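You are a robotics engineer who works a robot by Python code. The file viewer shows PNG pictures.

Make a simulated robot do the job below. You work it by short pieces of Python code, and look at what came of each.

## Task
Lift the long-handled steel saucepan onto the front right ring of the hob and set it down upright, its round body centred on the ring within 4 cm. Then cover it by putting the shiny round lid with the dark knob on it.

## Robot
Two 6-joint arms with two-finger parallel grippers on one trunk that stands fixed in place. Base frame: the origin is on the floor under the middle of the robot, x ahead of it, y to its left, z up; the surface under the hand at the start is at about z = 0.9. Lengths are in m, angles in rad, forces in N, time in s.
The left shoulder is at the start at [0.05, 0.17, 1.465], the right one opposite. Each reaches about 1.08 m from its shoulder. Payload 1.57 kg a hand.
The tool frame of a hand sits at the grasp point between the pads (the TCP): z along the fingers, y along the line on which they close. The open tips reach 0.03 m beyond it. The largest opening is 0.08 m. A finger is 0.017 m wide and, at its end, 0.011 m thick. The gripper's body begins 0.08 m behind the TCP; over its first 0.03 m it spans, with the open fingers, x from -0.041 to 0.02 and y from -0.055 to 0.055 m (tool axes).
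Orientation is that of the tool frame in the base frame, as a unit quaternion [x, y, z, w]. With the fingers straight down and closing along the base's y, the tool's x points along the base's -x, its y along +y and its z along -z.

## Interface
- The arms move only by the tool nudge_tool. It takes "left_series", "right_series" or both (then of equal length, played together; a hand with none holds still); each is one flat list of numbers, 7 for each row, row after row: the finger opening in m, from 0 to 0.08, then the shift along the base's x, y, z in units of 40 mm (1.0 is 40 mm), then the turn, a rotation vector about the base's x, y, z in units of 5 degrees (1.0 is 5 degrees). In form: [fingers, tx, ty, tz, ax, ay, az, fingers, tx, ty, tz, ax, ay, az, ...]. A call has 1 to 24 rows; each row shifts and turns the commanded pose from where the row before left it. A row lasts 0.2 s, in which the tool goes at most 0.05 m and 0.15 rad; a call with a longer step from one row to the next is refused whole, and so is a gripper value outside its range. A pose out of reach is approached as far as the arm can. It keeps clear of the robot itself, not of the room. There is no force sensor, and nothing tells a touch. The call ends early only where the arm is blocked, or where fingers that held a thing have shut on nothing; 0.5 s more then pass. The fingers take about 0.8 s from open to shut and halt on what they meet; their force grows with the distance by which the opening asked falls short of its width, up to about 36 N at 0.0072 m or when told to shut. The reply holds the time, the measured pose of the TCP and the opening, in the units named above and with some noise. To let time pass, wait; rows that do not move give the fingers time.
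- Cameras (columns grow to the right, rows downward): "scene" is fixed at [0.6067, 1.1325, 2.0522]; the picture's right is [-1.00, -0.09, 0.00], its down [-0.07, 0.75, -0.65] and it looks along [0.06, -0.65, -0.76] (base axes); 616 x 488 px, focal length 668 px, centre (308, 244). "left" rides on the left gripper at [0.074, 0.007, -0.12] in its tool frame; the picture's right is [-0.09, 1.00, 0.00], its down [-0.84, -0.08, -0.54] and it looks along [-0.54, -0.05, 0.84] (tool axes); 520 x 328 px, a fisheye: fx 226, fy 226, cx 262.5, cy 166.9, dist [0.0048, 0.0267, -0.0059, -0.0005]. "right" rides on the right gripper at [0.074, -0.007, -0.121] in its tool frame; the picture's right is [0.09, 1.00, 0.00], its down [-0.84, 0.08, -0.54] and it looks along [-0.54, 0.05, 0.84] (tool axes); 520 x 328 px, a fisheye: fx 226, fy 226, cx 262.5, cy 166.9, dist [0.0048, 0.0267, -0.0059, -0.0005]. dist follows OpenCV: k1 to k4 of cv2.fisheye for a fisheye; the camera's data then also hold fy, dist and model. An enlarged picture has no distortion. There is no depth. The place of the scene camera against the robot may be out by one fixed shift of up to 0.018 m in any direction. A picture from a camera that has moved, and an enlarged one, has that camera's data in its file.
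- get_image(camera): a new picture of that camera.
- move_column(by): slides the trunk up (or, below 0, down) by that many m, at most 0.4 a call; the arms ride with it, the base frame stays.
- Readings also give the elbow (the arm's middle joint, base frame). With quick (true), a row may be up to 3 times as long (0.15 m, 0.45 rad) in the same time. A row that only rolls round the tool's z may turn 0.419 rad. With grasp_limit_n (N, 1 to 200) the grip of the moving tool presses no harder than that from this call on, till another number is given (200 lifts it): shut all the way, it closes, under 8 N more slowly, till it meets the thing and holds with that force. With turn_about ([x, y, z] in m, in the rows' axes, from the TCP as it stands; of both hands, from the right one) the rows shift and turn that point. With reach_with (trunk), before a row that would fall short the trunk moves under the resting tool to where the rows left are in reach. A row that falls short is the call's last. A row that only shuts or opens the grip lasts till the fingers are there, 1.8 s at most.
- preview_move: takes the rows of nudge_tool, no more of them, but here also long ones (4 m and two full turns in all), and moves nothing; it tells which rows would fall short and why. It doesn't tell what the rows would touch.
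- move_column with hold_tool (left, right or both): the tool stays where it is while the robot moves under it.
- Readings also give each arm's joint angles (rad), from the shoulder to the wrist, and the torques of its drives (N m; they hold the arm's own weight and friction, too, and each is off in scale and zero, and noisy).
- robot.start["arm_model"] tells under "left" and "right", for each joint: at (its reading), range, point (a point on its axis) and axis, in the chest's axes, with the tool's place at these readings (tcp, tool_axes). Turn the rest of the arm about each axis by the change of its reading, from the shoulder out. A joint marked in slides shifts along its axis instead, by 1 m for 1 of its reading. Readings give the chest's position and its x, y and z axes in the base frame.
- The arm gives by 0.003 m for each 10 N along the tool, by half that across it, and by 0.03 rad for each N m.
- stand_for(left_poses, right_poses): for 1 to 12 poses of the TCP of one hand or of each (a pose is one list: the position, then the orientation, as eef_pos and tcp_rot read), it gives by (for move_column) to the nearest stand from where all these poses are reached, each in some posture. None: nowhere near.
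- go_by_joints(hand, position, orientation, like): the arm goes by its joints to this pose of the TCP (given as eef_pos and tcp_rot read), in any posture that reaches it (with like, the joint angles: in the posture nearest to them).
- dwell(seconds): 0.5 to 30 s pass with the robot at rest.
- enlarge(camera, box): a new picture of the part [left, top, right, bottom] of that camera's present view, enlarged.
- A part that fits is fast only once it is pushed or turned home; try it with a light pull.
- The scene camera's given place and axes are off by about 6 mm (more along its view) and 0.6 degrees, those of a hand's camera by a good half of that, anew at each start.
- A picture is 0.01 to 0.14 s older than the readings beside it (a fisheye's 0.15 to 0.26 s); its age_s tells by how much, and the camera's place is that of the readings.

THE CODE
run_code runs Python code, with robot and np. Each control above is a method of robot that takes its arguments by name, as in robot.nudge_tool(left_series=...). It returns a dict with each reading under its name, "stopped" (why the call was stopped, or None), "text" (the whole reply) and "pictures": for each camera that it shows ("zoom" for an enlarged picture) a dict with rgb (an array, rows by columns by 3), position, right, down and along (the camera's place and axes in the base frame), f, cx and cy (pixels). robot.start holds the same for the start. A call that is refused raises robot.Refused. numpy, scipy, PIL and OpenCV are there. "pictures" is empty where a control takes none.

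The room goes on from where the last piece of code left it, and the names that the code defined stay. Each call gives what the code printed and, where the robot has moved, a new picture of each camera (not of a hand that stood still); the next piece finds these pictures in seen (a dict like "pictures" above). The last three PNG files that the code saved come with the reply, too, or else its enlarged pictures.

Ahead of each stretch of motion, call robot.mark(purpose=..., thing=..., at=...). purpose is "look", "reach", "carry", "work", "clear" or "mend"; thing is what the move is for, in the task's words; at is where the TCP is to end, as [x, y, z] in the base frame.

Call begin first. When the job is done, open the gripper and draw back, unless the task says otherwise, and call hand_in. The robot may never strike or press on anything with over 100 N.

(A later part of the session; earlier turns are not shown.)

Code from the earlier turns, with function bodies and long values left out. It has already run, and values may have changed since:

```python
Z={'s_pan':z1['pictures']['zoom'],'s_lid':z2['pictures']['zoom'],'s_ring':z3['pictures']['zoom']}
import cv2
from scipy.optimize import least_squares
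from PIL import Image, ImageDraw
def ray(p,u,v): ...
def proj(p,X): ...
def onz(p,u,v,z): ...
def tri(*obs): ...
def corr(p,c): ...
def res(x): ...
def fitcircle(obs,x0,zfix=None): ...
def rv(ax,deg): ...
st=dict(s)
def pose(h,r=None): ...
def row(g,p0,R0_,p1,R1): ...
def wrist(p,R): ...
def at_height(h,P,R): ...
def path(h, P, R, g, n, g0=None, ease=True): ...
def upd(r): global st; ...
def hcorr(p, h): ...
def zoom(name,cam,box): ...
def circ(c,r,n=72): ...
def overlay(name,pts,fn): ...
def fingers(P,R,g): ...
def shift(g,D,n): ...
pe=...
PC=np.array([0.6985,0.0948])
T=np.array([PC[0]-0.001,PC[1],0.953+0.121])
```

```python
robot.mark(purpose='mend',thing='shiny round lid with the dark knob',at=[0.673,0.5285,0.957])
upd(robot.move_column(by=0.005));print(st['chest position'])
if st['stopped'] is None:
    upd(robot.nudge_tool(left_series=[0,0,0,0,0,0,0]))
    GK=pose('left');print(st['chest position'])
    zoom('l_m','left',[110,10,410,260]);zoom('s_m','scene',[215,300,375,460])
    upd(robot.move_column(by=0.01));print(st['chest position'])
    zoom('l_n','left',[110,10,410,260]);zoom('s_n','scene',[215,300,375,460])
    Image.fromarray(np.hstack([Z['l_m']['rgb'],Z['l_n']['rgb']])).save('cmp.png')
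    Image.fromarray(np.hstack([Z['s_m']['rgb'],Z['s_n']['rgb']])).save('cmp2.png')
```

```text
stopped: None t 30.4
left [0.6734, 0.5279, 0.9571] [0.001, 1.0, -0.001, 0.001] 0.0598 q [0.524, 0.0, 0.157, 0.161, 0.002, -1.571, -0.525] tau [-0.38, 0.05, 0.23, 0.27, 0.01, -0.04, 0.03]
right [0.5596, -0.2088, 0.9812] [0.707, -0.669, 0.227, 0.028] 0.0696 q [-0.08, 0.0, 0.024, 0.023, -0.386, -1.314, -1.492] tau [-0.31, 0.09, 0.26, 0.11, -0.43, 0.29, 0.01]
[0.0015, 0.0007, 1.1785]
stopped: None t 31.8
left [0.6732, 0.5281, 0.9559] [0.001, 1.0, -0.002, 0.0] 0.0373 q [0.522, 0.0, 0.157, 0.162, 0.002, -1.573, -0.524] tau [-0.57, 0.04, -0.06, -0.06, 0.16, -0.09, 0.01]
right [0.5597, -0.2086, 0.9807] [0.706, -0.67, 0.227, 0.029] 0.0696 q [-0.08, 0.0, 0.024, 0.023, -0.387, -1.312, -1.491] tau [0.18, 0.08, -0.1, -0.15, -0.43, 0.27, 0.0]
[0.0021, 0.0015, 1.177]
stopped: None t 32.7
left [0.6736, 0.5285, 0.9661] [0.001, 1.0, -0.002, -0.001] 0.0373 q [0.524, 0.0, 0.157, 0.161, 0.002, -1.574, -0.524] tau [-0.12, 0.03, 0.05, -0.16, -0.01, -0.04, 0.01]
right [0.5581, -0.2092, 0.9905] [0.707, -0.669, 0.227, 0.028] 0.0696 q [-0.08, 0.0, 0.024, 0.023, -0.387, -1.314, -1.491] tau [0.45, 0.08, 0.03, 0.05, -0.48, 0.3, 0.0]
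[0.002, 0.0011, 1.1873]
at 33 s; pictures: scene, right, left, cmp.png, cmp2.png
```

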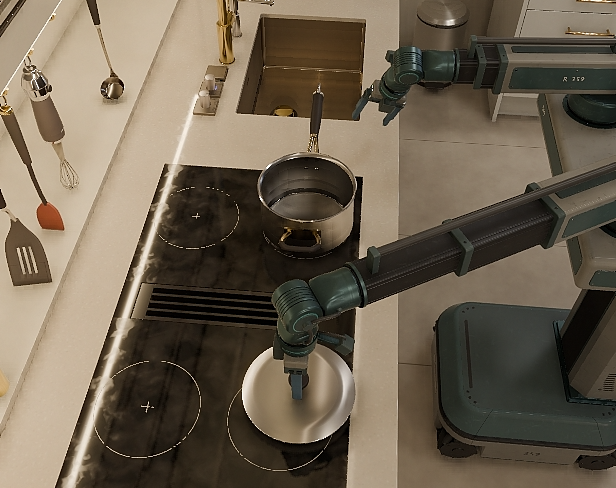

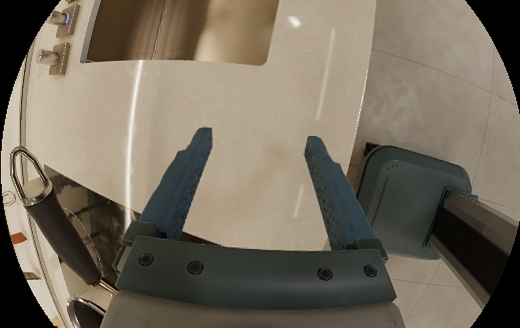

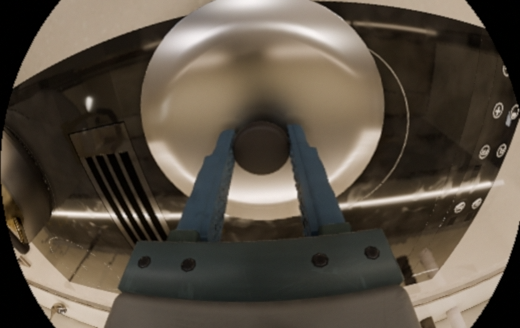

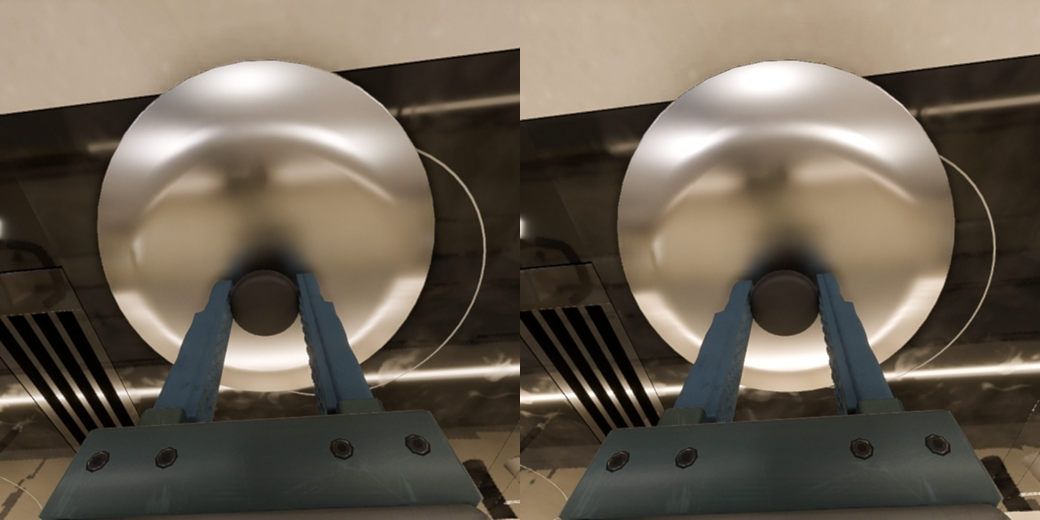

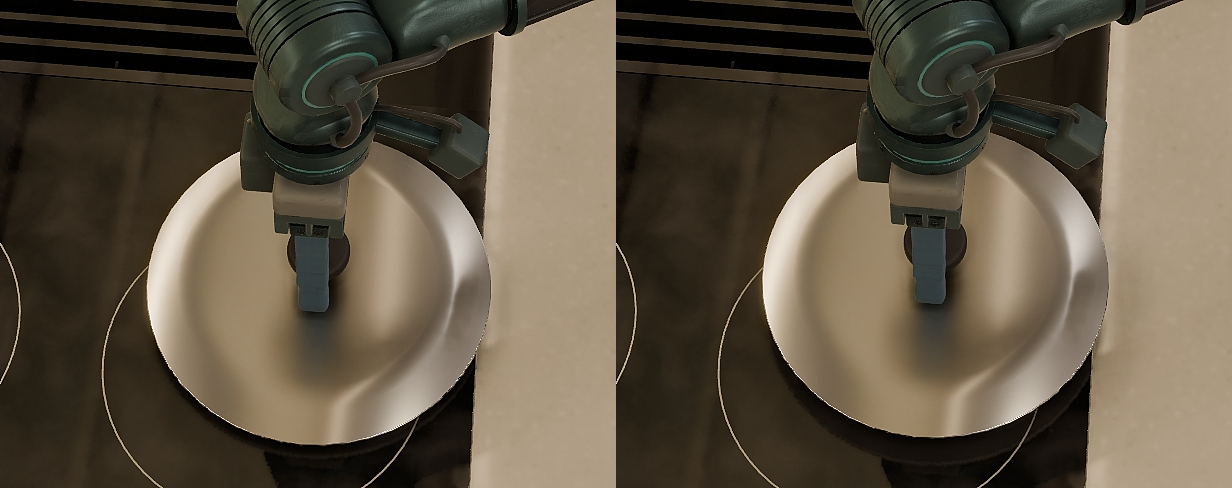

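```python
def knobpos(n):
    im=Z[n]['rgb'].astype(float);g=im[:,:,0]
    col=g[315:360,260:272].mean(1);d=np.diff(col);i=d.argmax();w=d[i-2:i+3]
    return 315+float((w*np.arange(i-2,i+3)).sum()/w.sum())
print([knobpos(n) for n in('l_f','l_m','l_n')])
T=np.array([PC[0],PC[1],0.956+0.121])
robot.mark(purpose='carry',thing='shiny round lid with the dark knob',at=[float(v) for v in T])
upd(robot.move_column(by=0.03))
zoom('l_o','left',[110,10,410,260]);print(knobpos('l_o'))
if st['stopped'] is None and abs(knobpos('l_o')-knobpos('l_m'))<0.8:
    upd(robot.move_column(by=0.115));print(st['chest position'])
    zoom('l_p','left',[110,10,410,260]);print(knobpos('l_p'))
    zoom('s_p','scene',[205,260,385,440])
```

```text
[339.28420434527305, 334.9655870445344, 334.96406779661015]
stopped: None t 33.7
left [0.6729, 0.5299, 0.997] [0.001, 1.0, -0.001, -0.001] 0.0373 q [0.524, 0.0, 0.157, 0.162, 0.002, -1.574, -0.525] tau [0.18, 0.05, 0.07, 0.11, -0.02, -0.03, 0.01]
right [0.5599, -0.2084, 1.0202] [0.707, -0.67, 0.225, 0.028] 0.0696 q [-0.08, 0.0, 0.024, 0.023, -0.386, -1.314, -1.492] tau [0.33, 0.07, 0.02, -0.27, -0.5, 0.3, 0.02]
334.9488188976378
stopped: None t 35.6
left [0.6733, 0.5282, 1.1123] [0.001, 1.0, -0.001, -0.001] 0.0373 q [0.524, 0.0, 0.157, 0.162, 0.002, -1.574, -0.524] tau [0.11, 0.01, -0.01, -0.13, -0.01, -0.04, -0.01]
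right [0.5596, -0.2079, 1.1351] [0.707, -0.67, 0.225, 0.028] 0.0696 q [-0.08, 0.0, 0.024, 0.023, -0.386, -1.314, -1.492] tau [-0.03, 0.06, -0.83, -0.42, -0.55, 0.34, 0.03]
[0.0016, 0.0017, 1.3336]
334.858934169279
at 36 s; pictures: scene, right, left, 103_zoom.png, 105_zoom.png, 106_zoom.png
```

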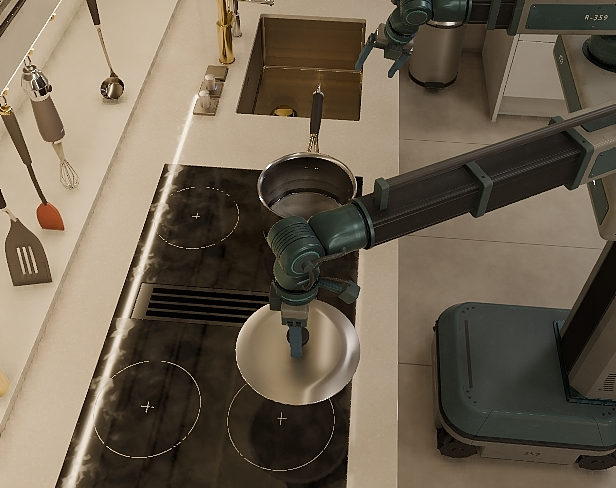

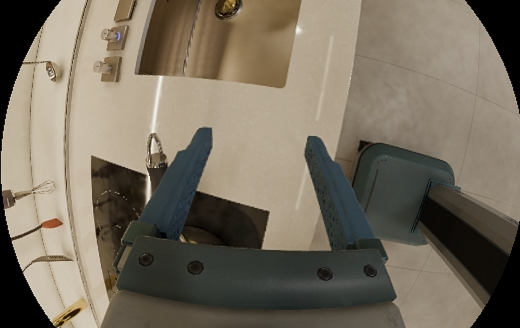

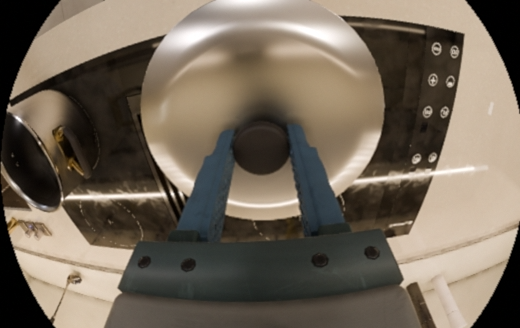

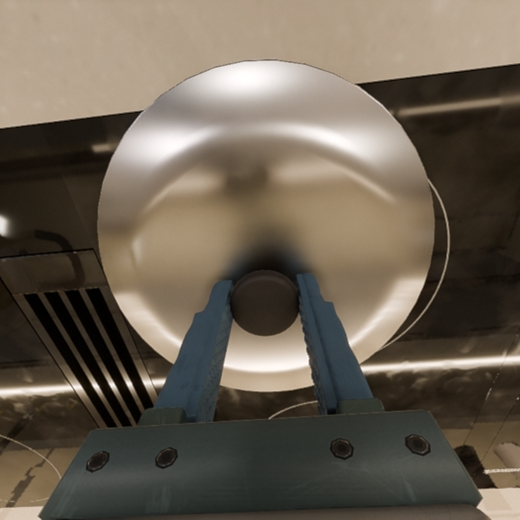

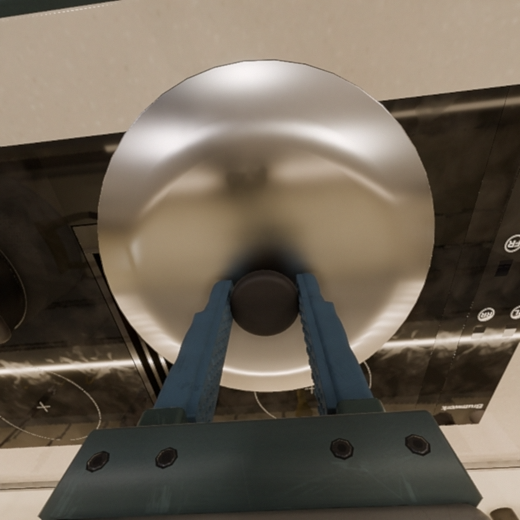

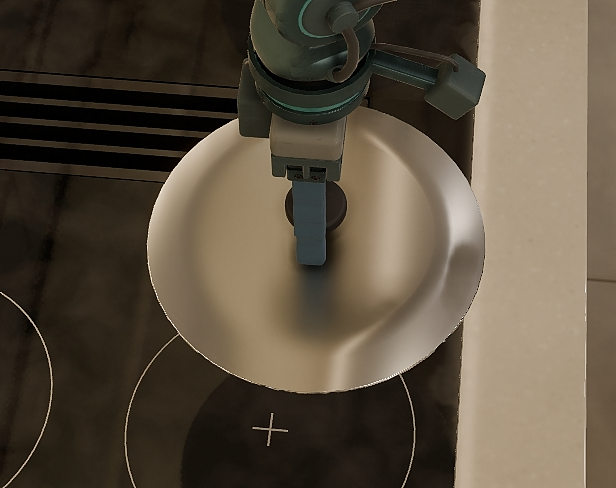

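```python
d=np.array([0.6985-0.6733,0.0955-0.5285,0])
a=shift(0,d,15)
pv=robot.preview_move(left_series=a)['text'];print(pv)
if 'every row is in reach' in pv:
    upd(robot.nudge_tool(left_series=a));print(st['chest position'])
zoom('l_q','left',[110,10,410,260]);print(knobpos('l_q'));zoom('s_q','scene',[235,120,375,260])
```

```text
every row is in reach
stopped: None t 39.4
left [0.6974, 0.0962, 1.1124] [0.001, 1.0, -0.001, -0.001] 0.0373 q [-0.113, 0.0, 0.124, 0.127, 0.003, -1.573, 0.113] tau [-0.32, 0.05, -0.2, -0.2, -0.02, 0.01, 0.03]
right [0.5593, -0.2096, 1.1347] [0.707, -0.67, 0.225, 0.028] 0.0696 q [-0.08, 0.0, 0.024, 0.023, -0.386, -1.314, -1.492] tau [0.06, 0.07, -0.25, 0.1, -0.46, 0.26, 0.0]
[0.0016, -0.0004, 1.3331]
334.8642578125
at 39 s; pictures: scene, left, 110_zoom.png, 111_zoom.png
```

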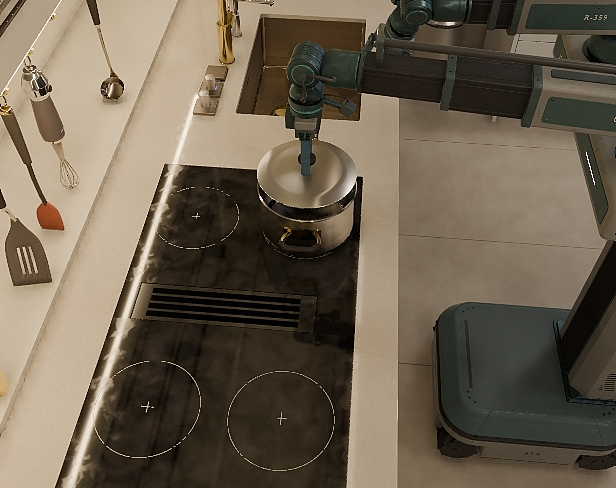

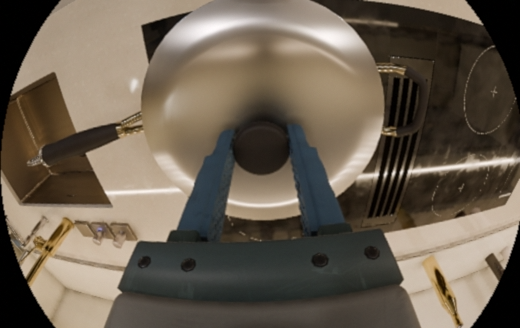

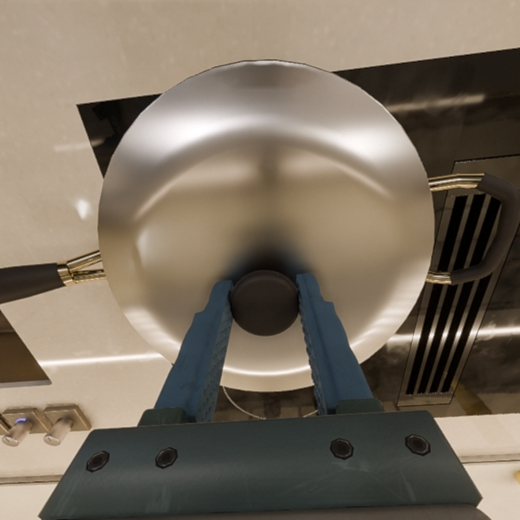

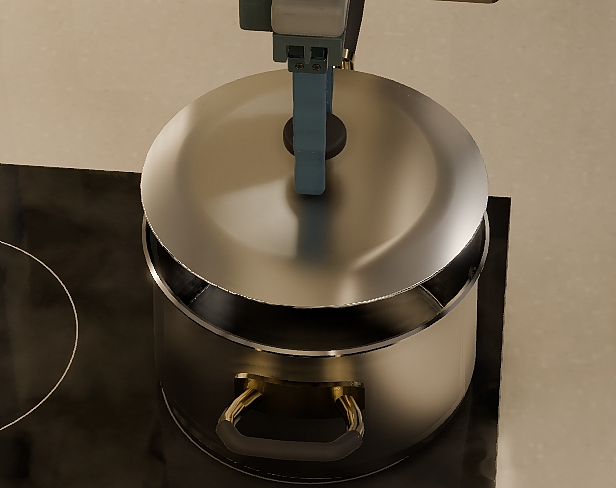

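```python
def edgefit(n,c,r,z,rng=5,skip=None):
    p=Z[n];g=cv2.GaussianBlur(p['rgb'].astype(np.float32).mean(2),(0,0),0.7)
    from scipy.ndimage import map_coordinates
    uv=proj(p,circ([c[0],c[1],z],r,180));cc=proj(p,[c[0],c[1],z])[0];pts=[]
    for q in uv:
        nn=(q-cc)/np.linalg.norm(q-cc);t=np.arange(-rng,rng+.01,.25);P=q+t[:,None]*nn
        v=map_coordinates(g,[P[:,1],P[:,0]],order=1);dv=np.abs(np.gradient(v))
        if dv.max()>2.5: pts.append(P[dv.argmax()])
    XY=np.array([onz(p,u,v,z)[:2] for u,v in pts])
    so=least_squares(lambda x:np.linalg.norm(XY-x[:2],axis=1)-x[2],[c[0],c[1],r],loss='cauchy',f_scale=0.0005)
    return so.x,len(pts),np.median(np.abs(so.fun))
zl=0.9025+(1.1124-0.956)
print('lid on hob',edgefit('s_m',[0.6735,0.528],0.1068,0.9025))
print('lid lifted',edgefit('s_p',[0.6735,0.528],0.1068,zl))
print('lid now',edgefit('s_q',[0.698,0.095],0.1068,zl))
print('lid now, left cam',edgefit('l_q',[0.698,0.095],0.1068,zl))
print('pan',fitcircle({'s_g':pe['s_e']},[0.7,0.1,1.02,0.108],zfix=1.0223)[0])
zoom('l_r','left',[350,30,470,170]);zoom('l_s','left',[20,70,170,200])
off=np.array([0.6979-0.975,0.0941-0.0847,0])
ref=np.array([[0.9727,0.2637,1.0189],[0.9356,0.2423,1.0118],[1.0127,0.2405,1.0076],[0.9737,-0.08,1.027],[0.975,-0.182,1.063]])+off
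overlay('l_r',[(ref,'red')],'a.png');overlay('l_s',[(ref,'red')],'b.png')
overlay('s_q',[(circ([0.6979,0.0941,zl],0.1068),'cyan'),(circ([0.6979,0.0941,1.0223],0.1082),'red')],'c.png')
```

```text
lid on hob (array([0.6742, 0.5279, 0.1067]), 159, np.float64(0.00012243999176110576))
lid lifted (array([0.6742, 0.5274, 0.1069]), 167, np.float64(0.00012992657044140488))
lid now (array([0.6994, 0.0912, 0.1068]), 165, np.float64(0.0001697687739749959))
lid now, left cam (array([0.6997, 0.093 , 0.1073]), 142, np.float64(0.00014079343347268153))
pan [0.6979 0.0941 2.266  0.1082]
at 39 s; pictures: a.png, b.png, c.png
```

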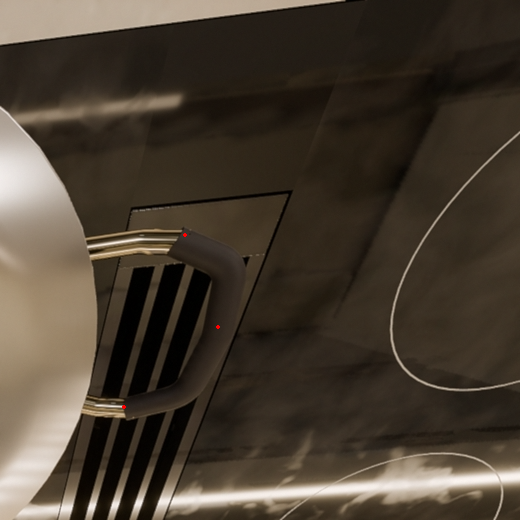

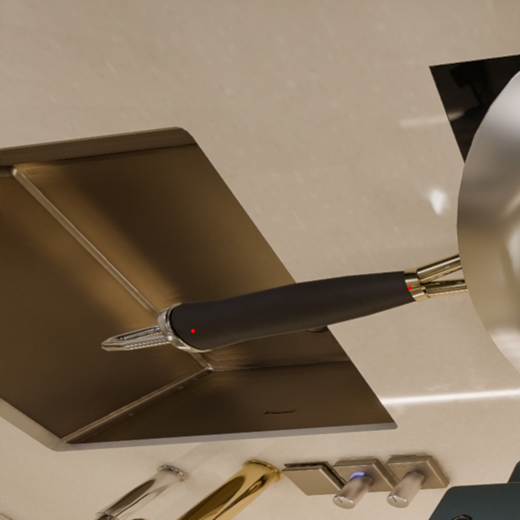

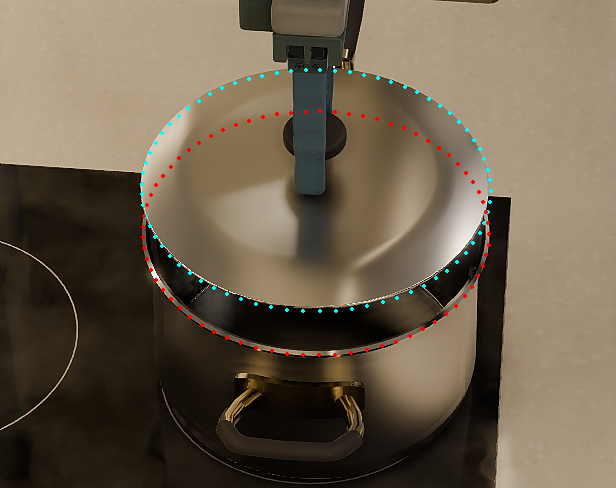

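```python
upd(robot.nudge_tool(left_series=[0,-0.0015/0.04,0.002/0.04,0,0,0,0]))
upd(robot.move_column(by=-0.031));print(st['chest position'])
zoom('l_t','left',[110,10,410,260]);print(knobpos('l_t'));zoom('s_t','scene',[245,135,370,240]);zoom('r_t','right',[20,180,180,328])
zl=0.9025+(st['left_eef_pos'][2]-0.956)
print(zl,edgefit('s_t',[0.698,0.094],0.1068,zl,rng=3))
```

```text
stopped: None t 40.2
left [0.6956, 0.0975, 1.1116] [0.001, 1.0, -0.001, -0.001] 0.0373 q [-0.11, 0.0, 0.122, 0.126, 0.003, -1.573, 0.11] tau [0.35, 0.05, -0.35, -0.3, 0.05, -0.04, -0.03]
right [0.5593, -0.2096, 1.1347] [0.707, -0.67, 0.225, 0.028] 0.0696 q [-0.08, 0.0, 0.024, 0.023, -0.386, -1.314, -1.492] tau [0.15, 0.1, -0.25, 0.03, -0.43, 0.27, 0.0]
stopped: None t 41.3
left [0.6949, 0.0971, 1.0812] [0.001, 1.0, -0.001, -0.001] 0.0373 q [-0.112, 0.0, 0.122, 0.126, 0.003, -1.573, 0.11] tau [-0.03, 0.05, 0.28, 0.33, 0.01, -0.03, 0.01]
right [0.559, -0.2093, 1.104] [0.707, -0.67, 0.225, 0.028] 0.0696 q [-0.082, 0.0, 0.024, 0.023, -0.386, -1.314, -1.491] tau [0.09, 0.03, 0.06, 0.11, -0.4, 0.22, -0.03]
[0.0017, -0.0006, 1.3027]
334.89811320754717
1.0276999999999998 (array([0.6968, 0.0933, 0.1069]), 150, np.float64(0.0004053262196940244))
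at 41 s; pictures: scene, right, left, 117_zoom.png, 118_zoom.png, 119_zoom.png
```

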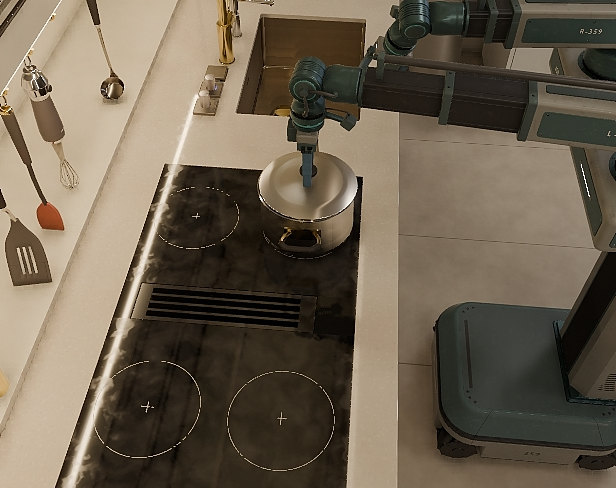

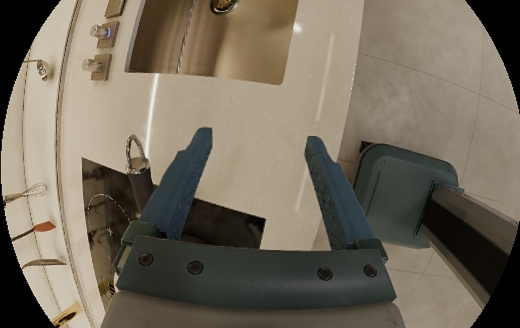

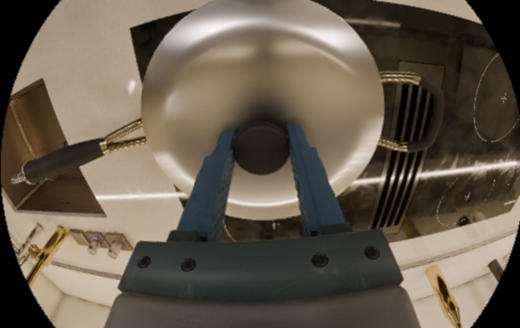

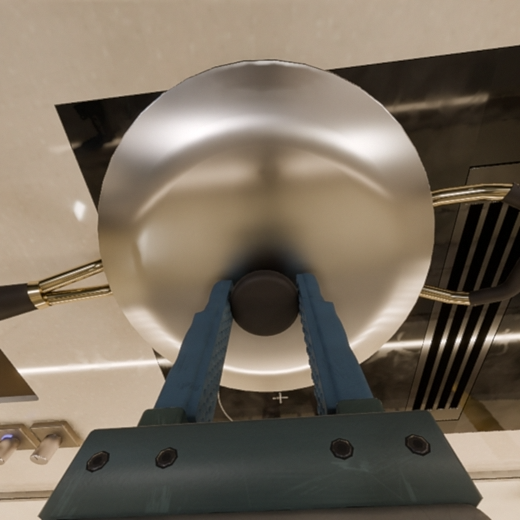

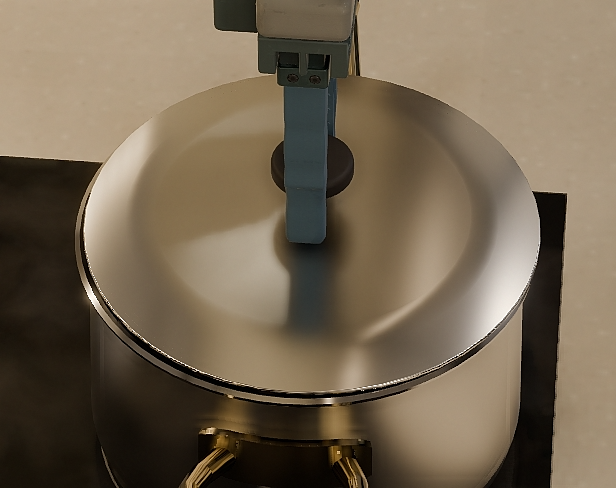

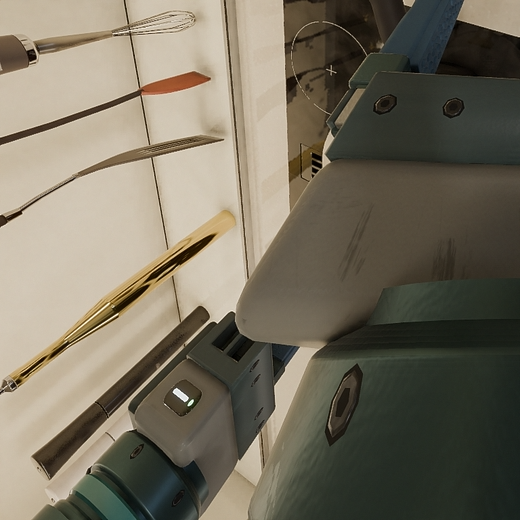

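```python
upd(robot.move_column(by=-0.005));print(st['chest position'])
zoom('l_u','left',[110,10,410,260]);print(knobpos('l_u'));zoom('s_u','scene',[245,135,370,240])
zl=0.9025+(st['left_eef_pos'][2]-0.956)
print(zl,edgefit('s_u',[0.697,0.0935],0.1068,zl,rng=3))
```

```text
stopped: None t 42.1
left [0.6955, 0.0971, 1.0769] [0.001, 1.0, -0.001, -0.001] 0.0373 q [-0.112, 0.0, 0.122, 0.126, 0.003, -1.573, 0.11] tau [-0.15, 0.04, -0.28, -0.13, 0.0, -0.02, 0.02]
right [0.5591, -0.2092, 1.0998] [0.707, -0.67, 0.225, 0.027] 0.0696 q [-0.08, 0.0, 0.024, 0.023, -0.384, -1.314, -1.492] tau [-0.63, 0.11, -0.51, -0.18, -0.52, 0.36, 0.04]
[0.0029, -0.0009, 1.2971]
334.9069981583794
1.0234 (array([0.6965, 0.0926, 0.1068]), 173, np.float64(0.00033234507904893185))
at 42 s; pictures: scene, right, left, 122_zoom.png, 123_zoom.png
```

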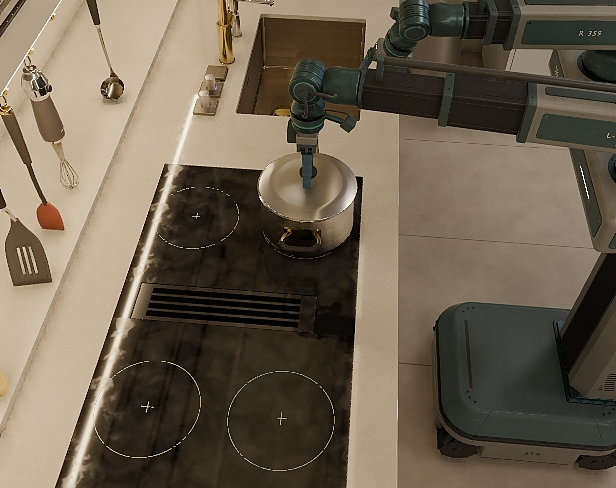

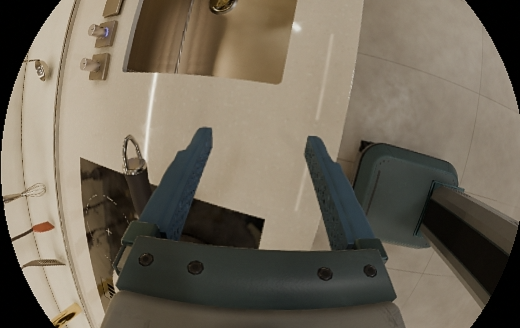

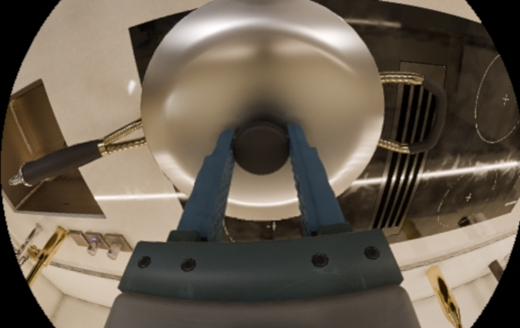

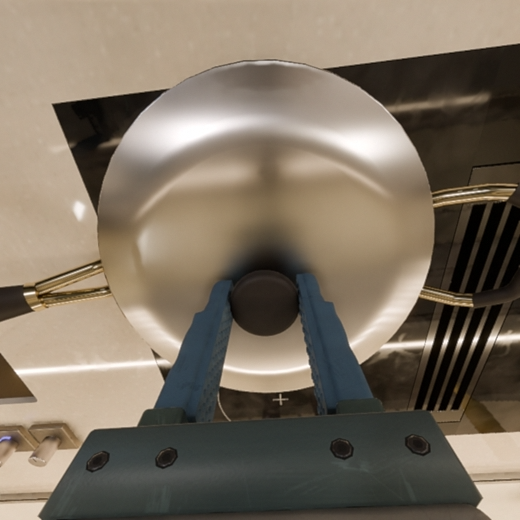

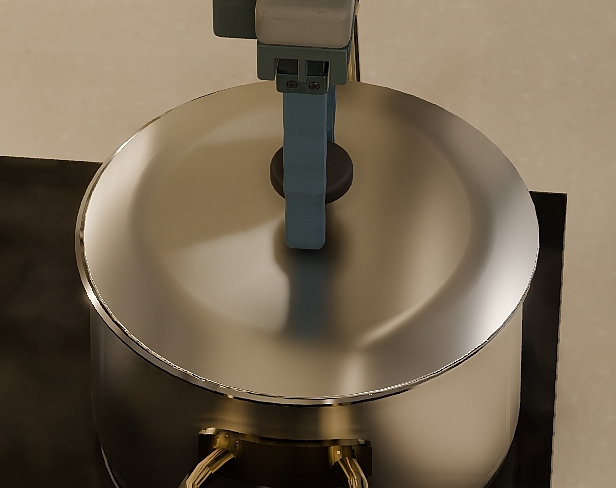

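```python
robot.mark(purpose='clear',thing='shiny round lid with the dark knob',at=[float(v) for v in pose('left')[0]+[0,0,0.14]])
upd(robot.nudge_tool(left_series=[0.08,0,0,0,0,0,0]))
upd(robot.move_column(by=0.14))
zoom('l_v','left',[110,0,410,220]);zoom('s_v','scene',[235,130,375,270])
print('scene',edgefit('s_v',[0.697,0.0935],0.1068,1.0225,rng=3))
print('left',edgefit('l_v',[0.697,0.0935],0.1075,1.0225,rng=6))
```

```text
stopped: None t 43.3
left [0.6954, 0.0984, 1.0765] [0.0, 1.0, -0.001, 0.001] 0.08 q [-0.11, 0.0, 0.122, 0.126, 0.002, -1.567, 0.11] tau [0.16, 0.05, 0.23, -0.12, 0.0, -0.03, 0.01]
right [0.5596, -0.2104, 1.0997] [0.706, -0.671, 0.227, 0.03] 0.0696 q [-0.082, 0.0, 0.024, 0.023, -0.387, -1.314, -1.491] tau [0.02, 0.06, 0.16, -0.14, -0.42, 0.25, -0.01]
stopped: None t 45.4
left [0.6967, 0.0986, 1.2155] [0.0, 1.0, -0.001, 0.001] 0.08 q [-0.11, 0.0, 0.122, 0.126, 0.002, -1.567, 0.11] tau [-0.45, 0.04, 0.01, 0.11, 0.1, -0.03, 0.05]
right [0.5592, -0.2093, 1.2383] [0.706, -0.67, 0.227, 0.03] 0.0696 q [-0.08, 0.0, 0.024, 0.023, -0.387, -1.314, -1.492] tau [0.01, 0.06, -0.23, -0.32, -0.48, 0.38, -0.01]
scene (array([0.6964, 0.0924, 0.1068]), 177, np.float64(0.0003049466274910595))
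left (array([0.6974, 0.095 , 0.1082]), 179, np.float64(0.00029387658247288784))
at 45 s; pictures: scene, right, left, 127_zoom.png, 128_zoom.png
```

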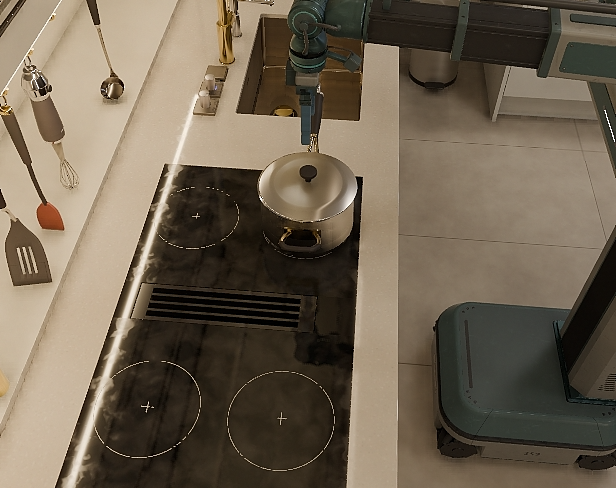

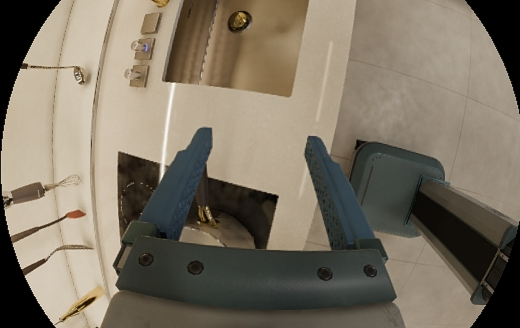

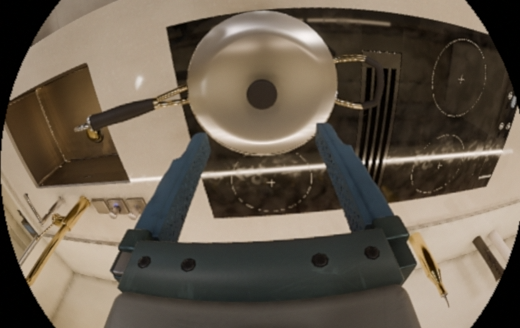

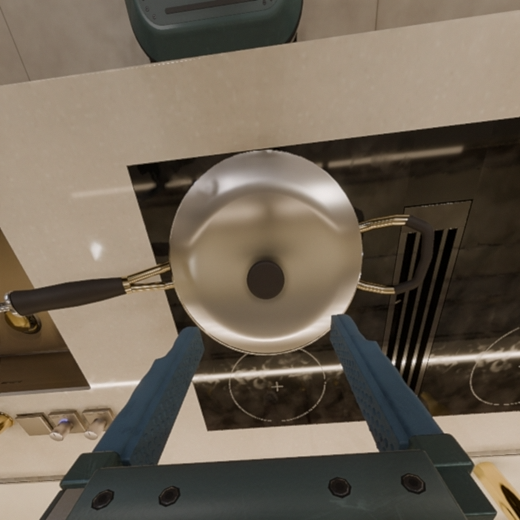

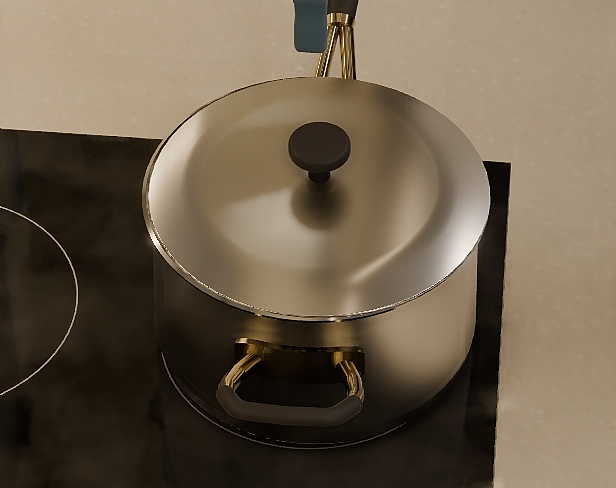

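Request:
hand_in()

```text
Handed in.
```

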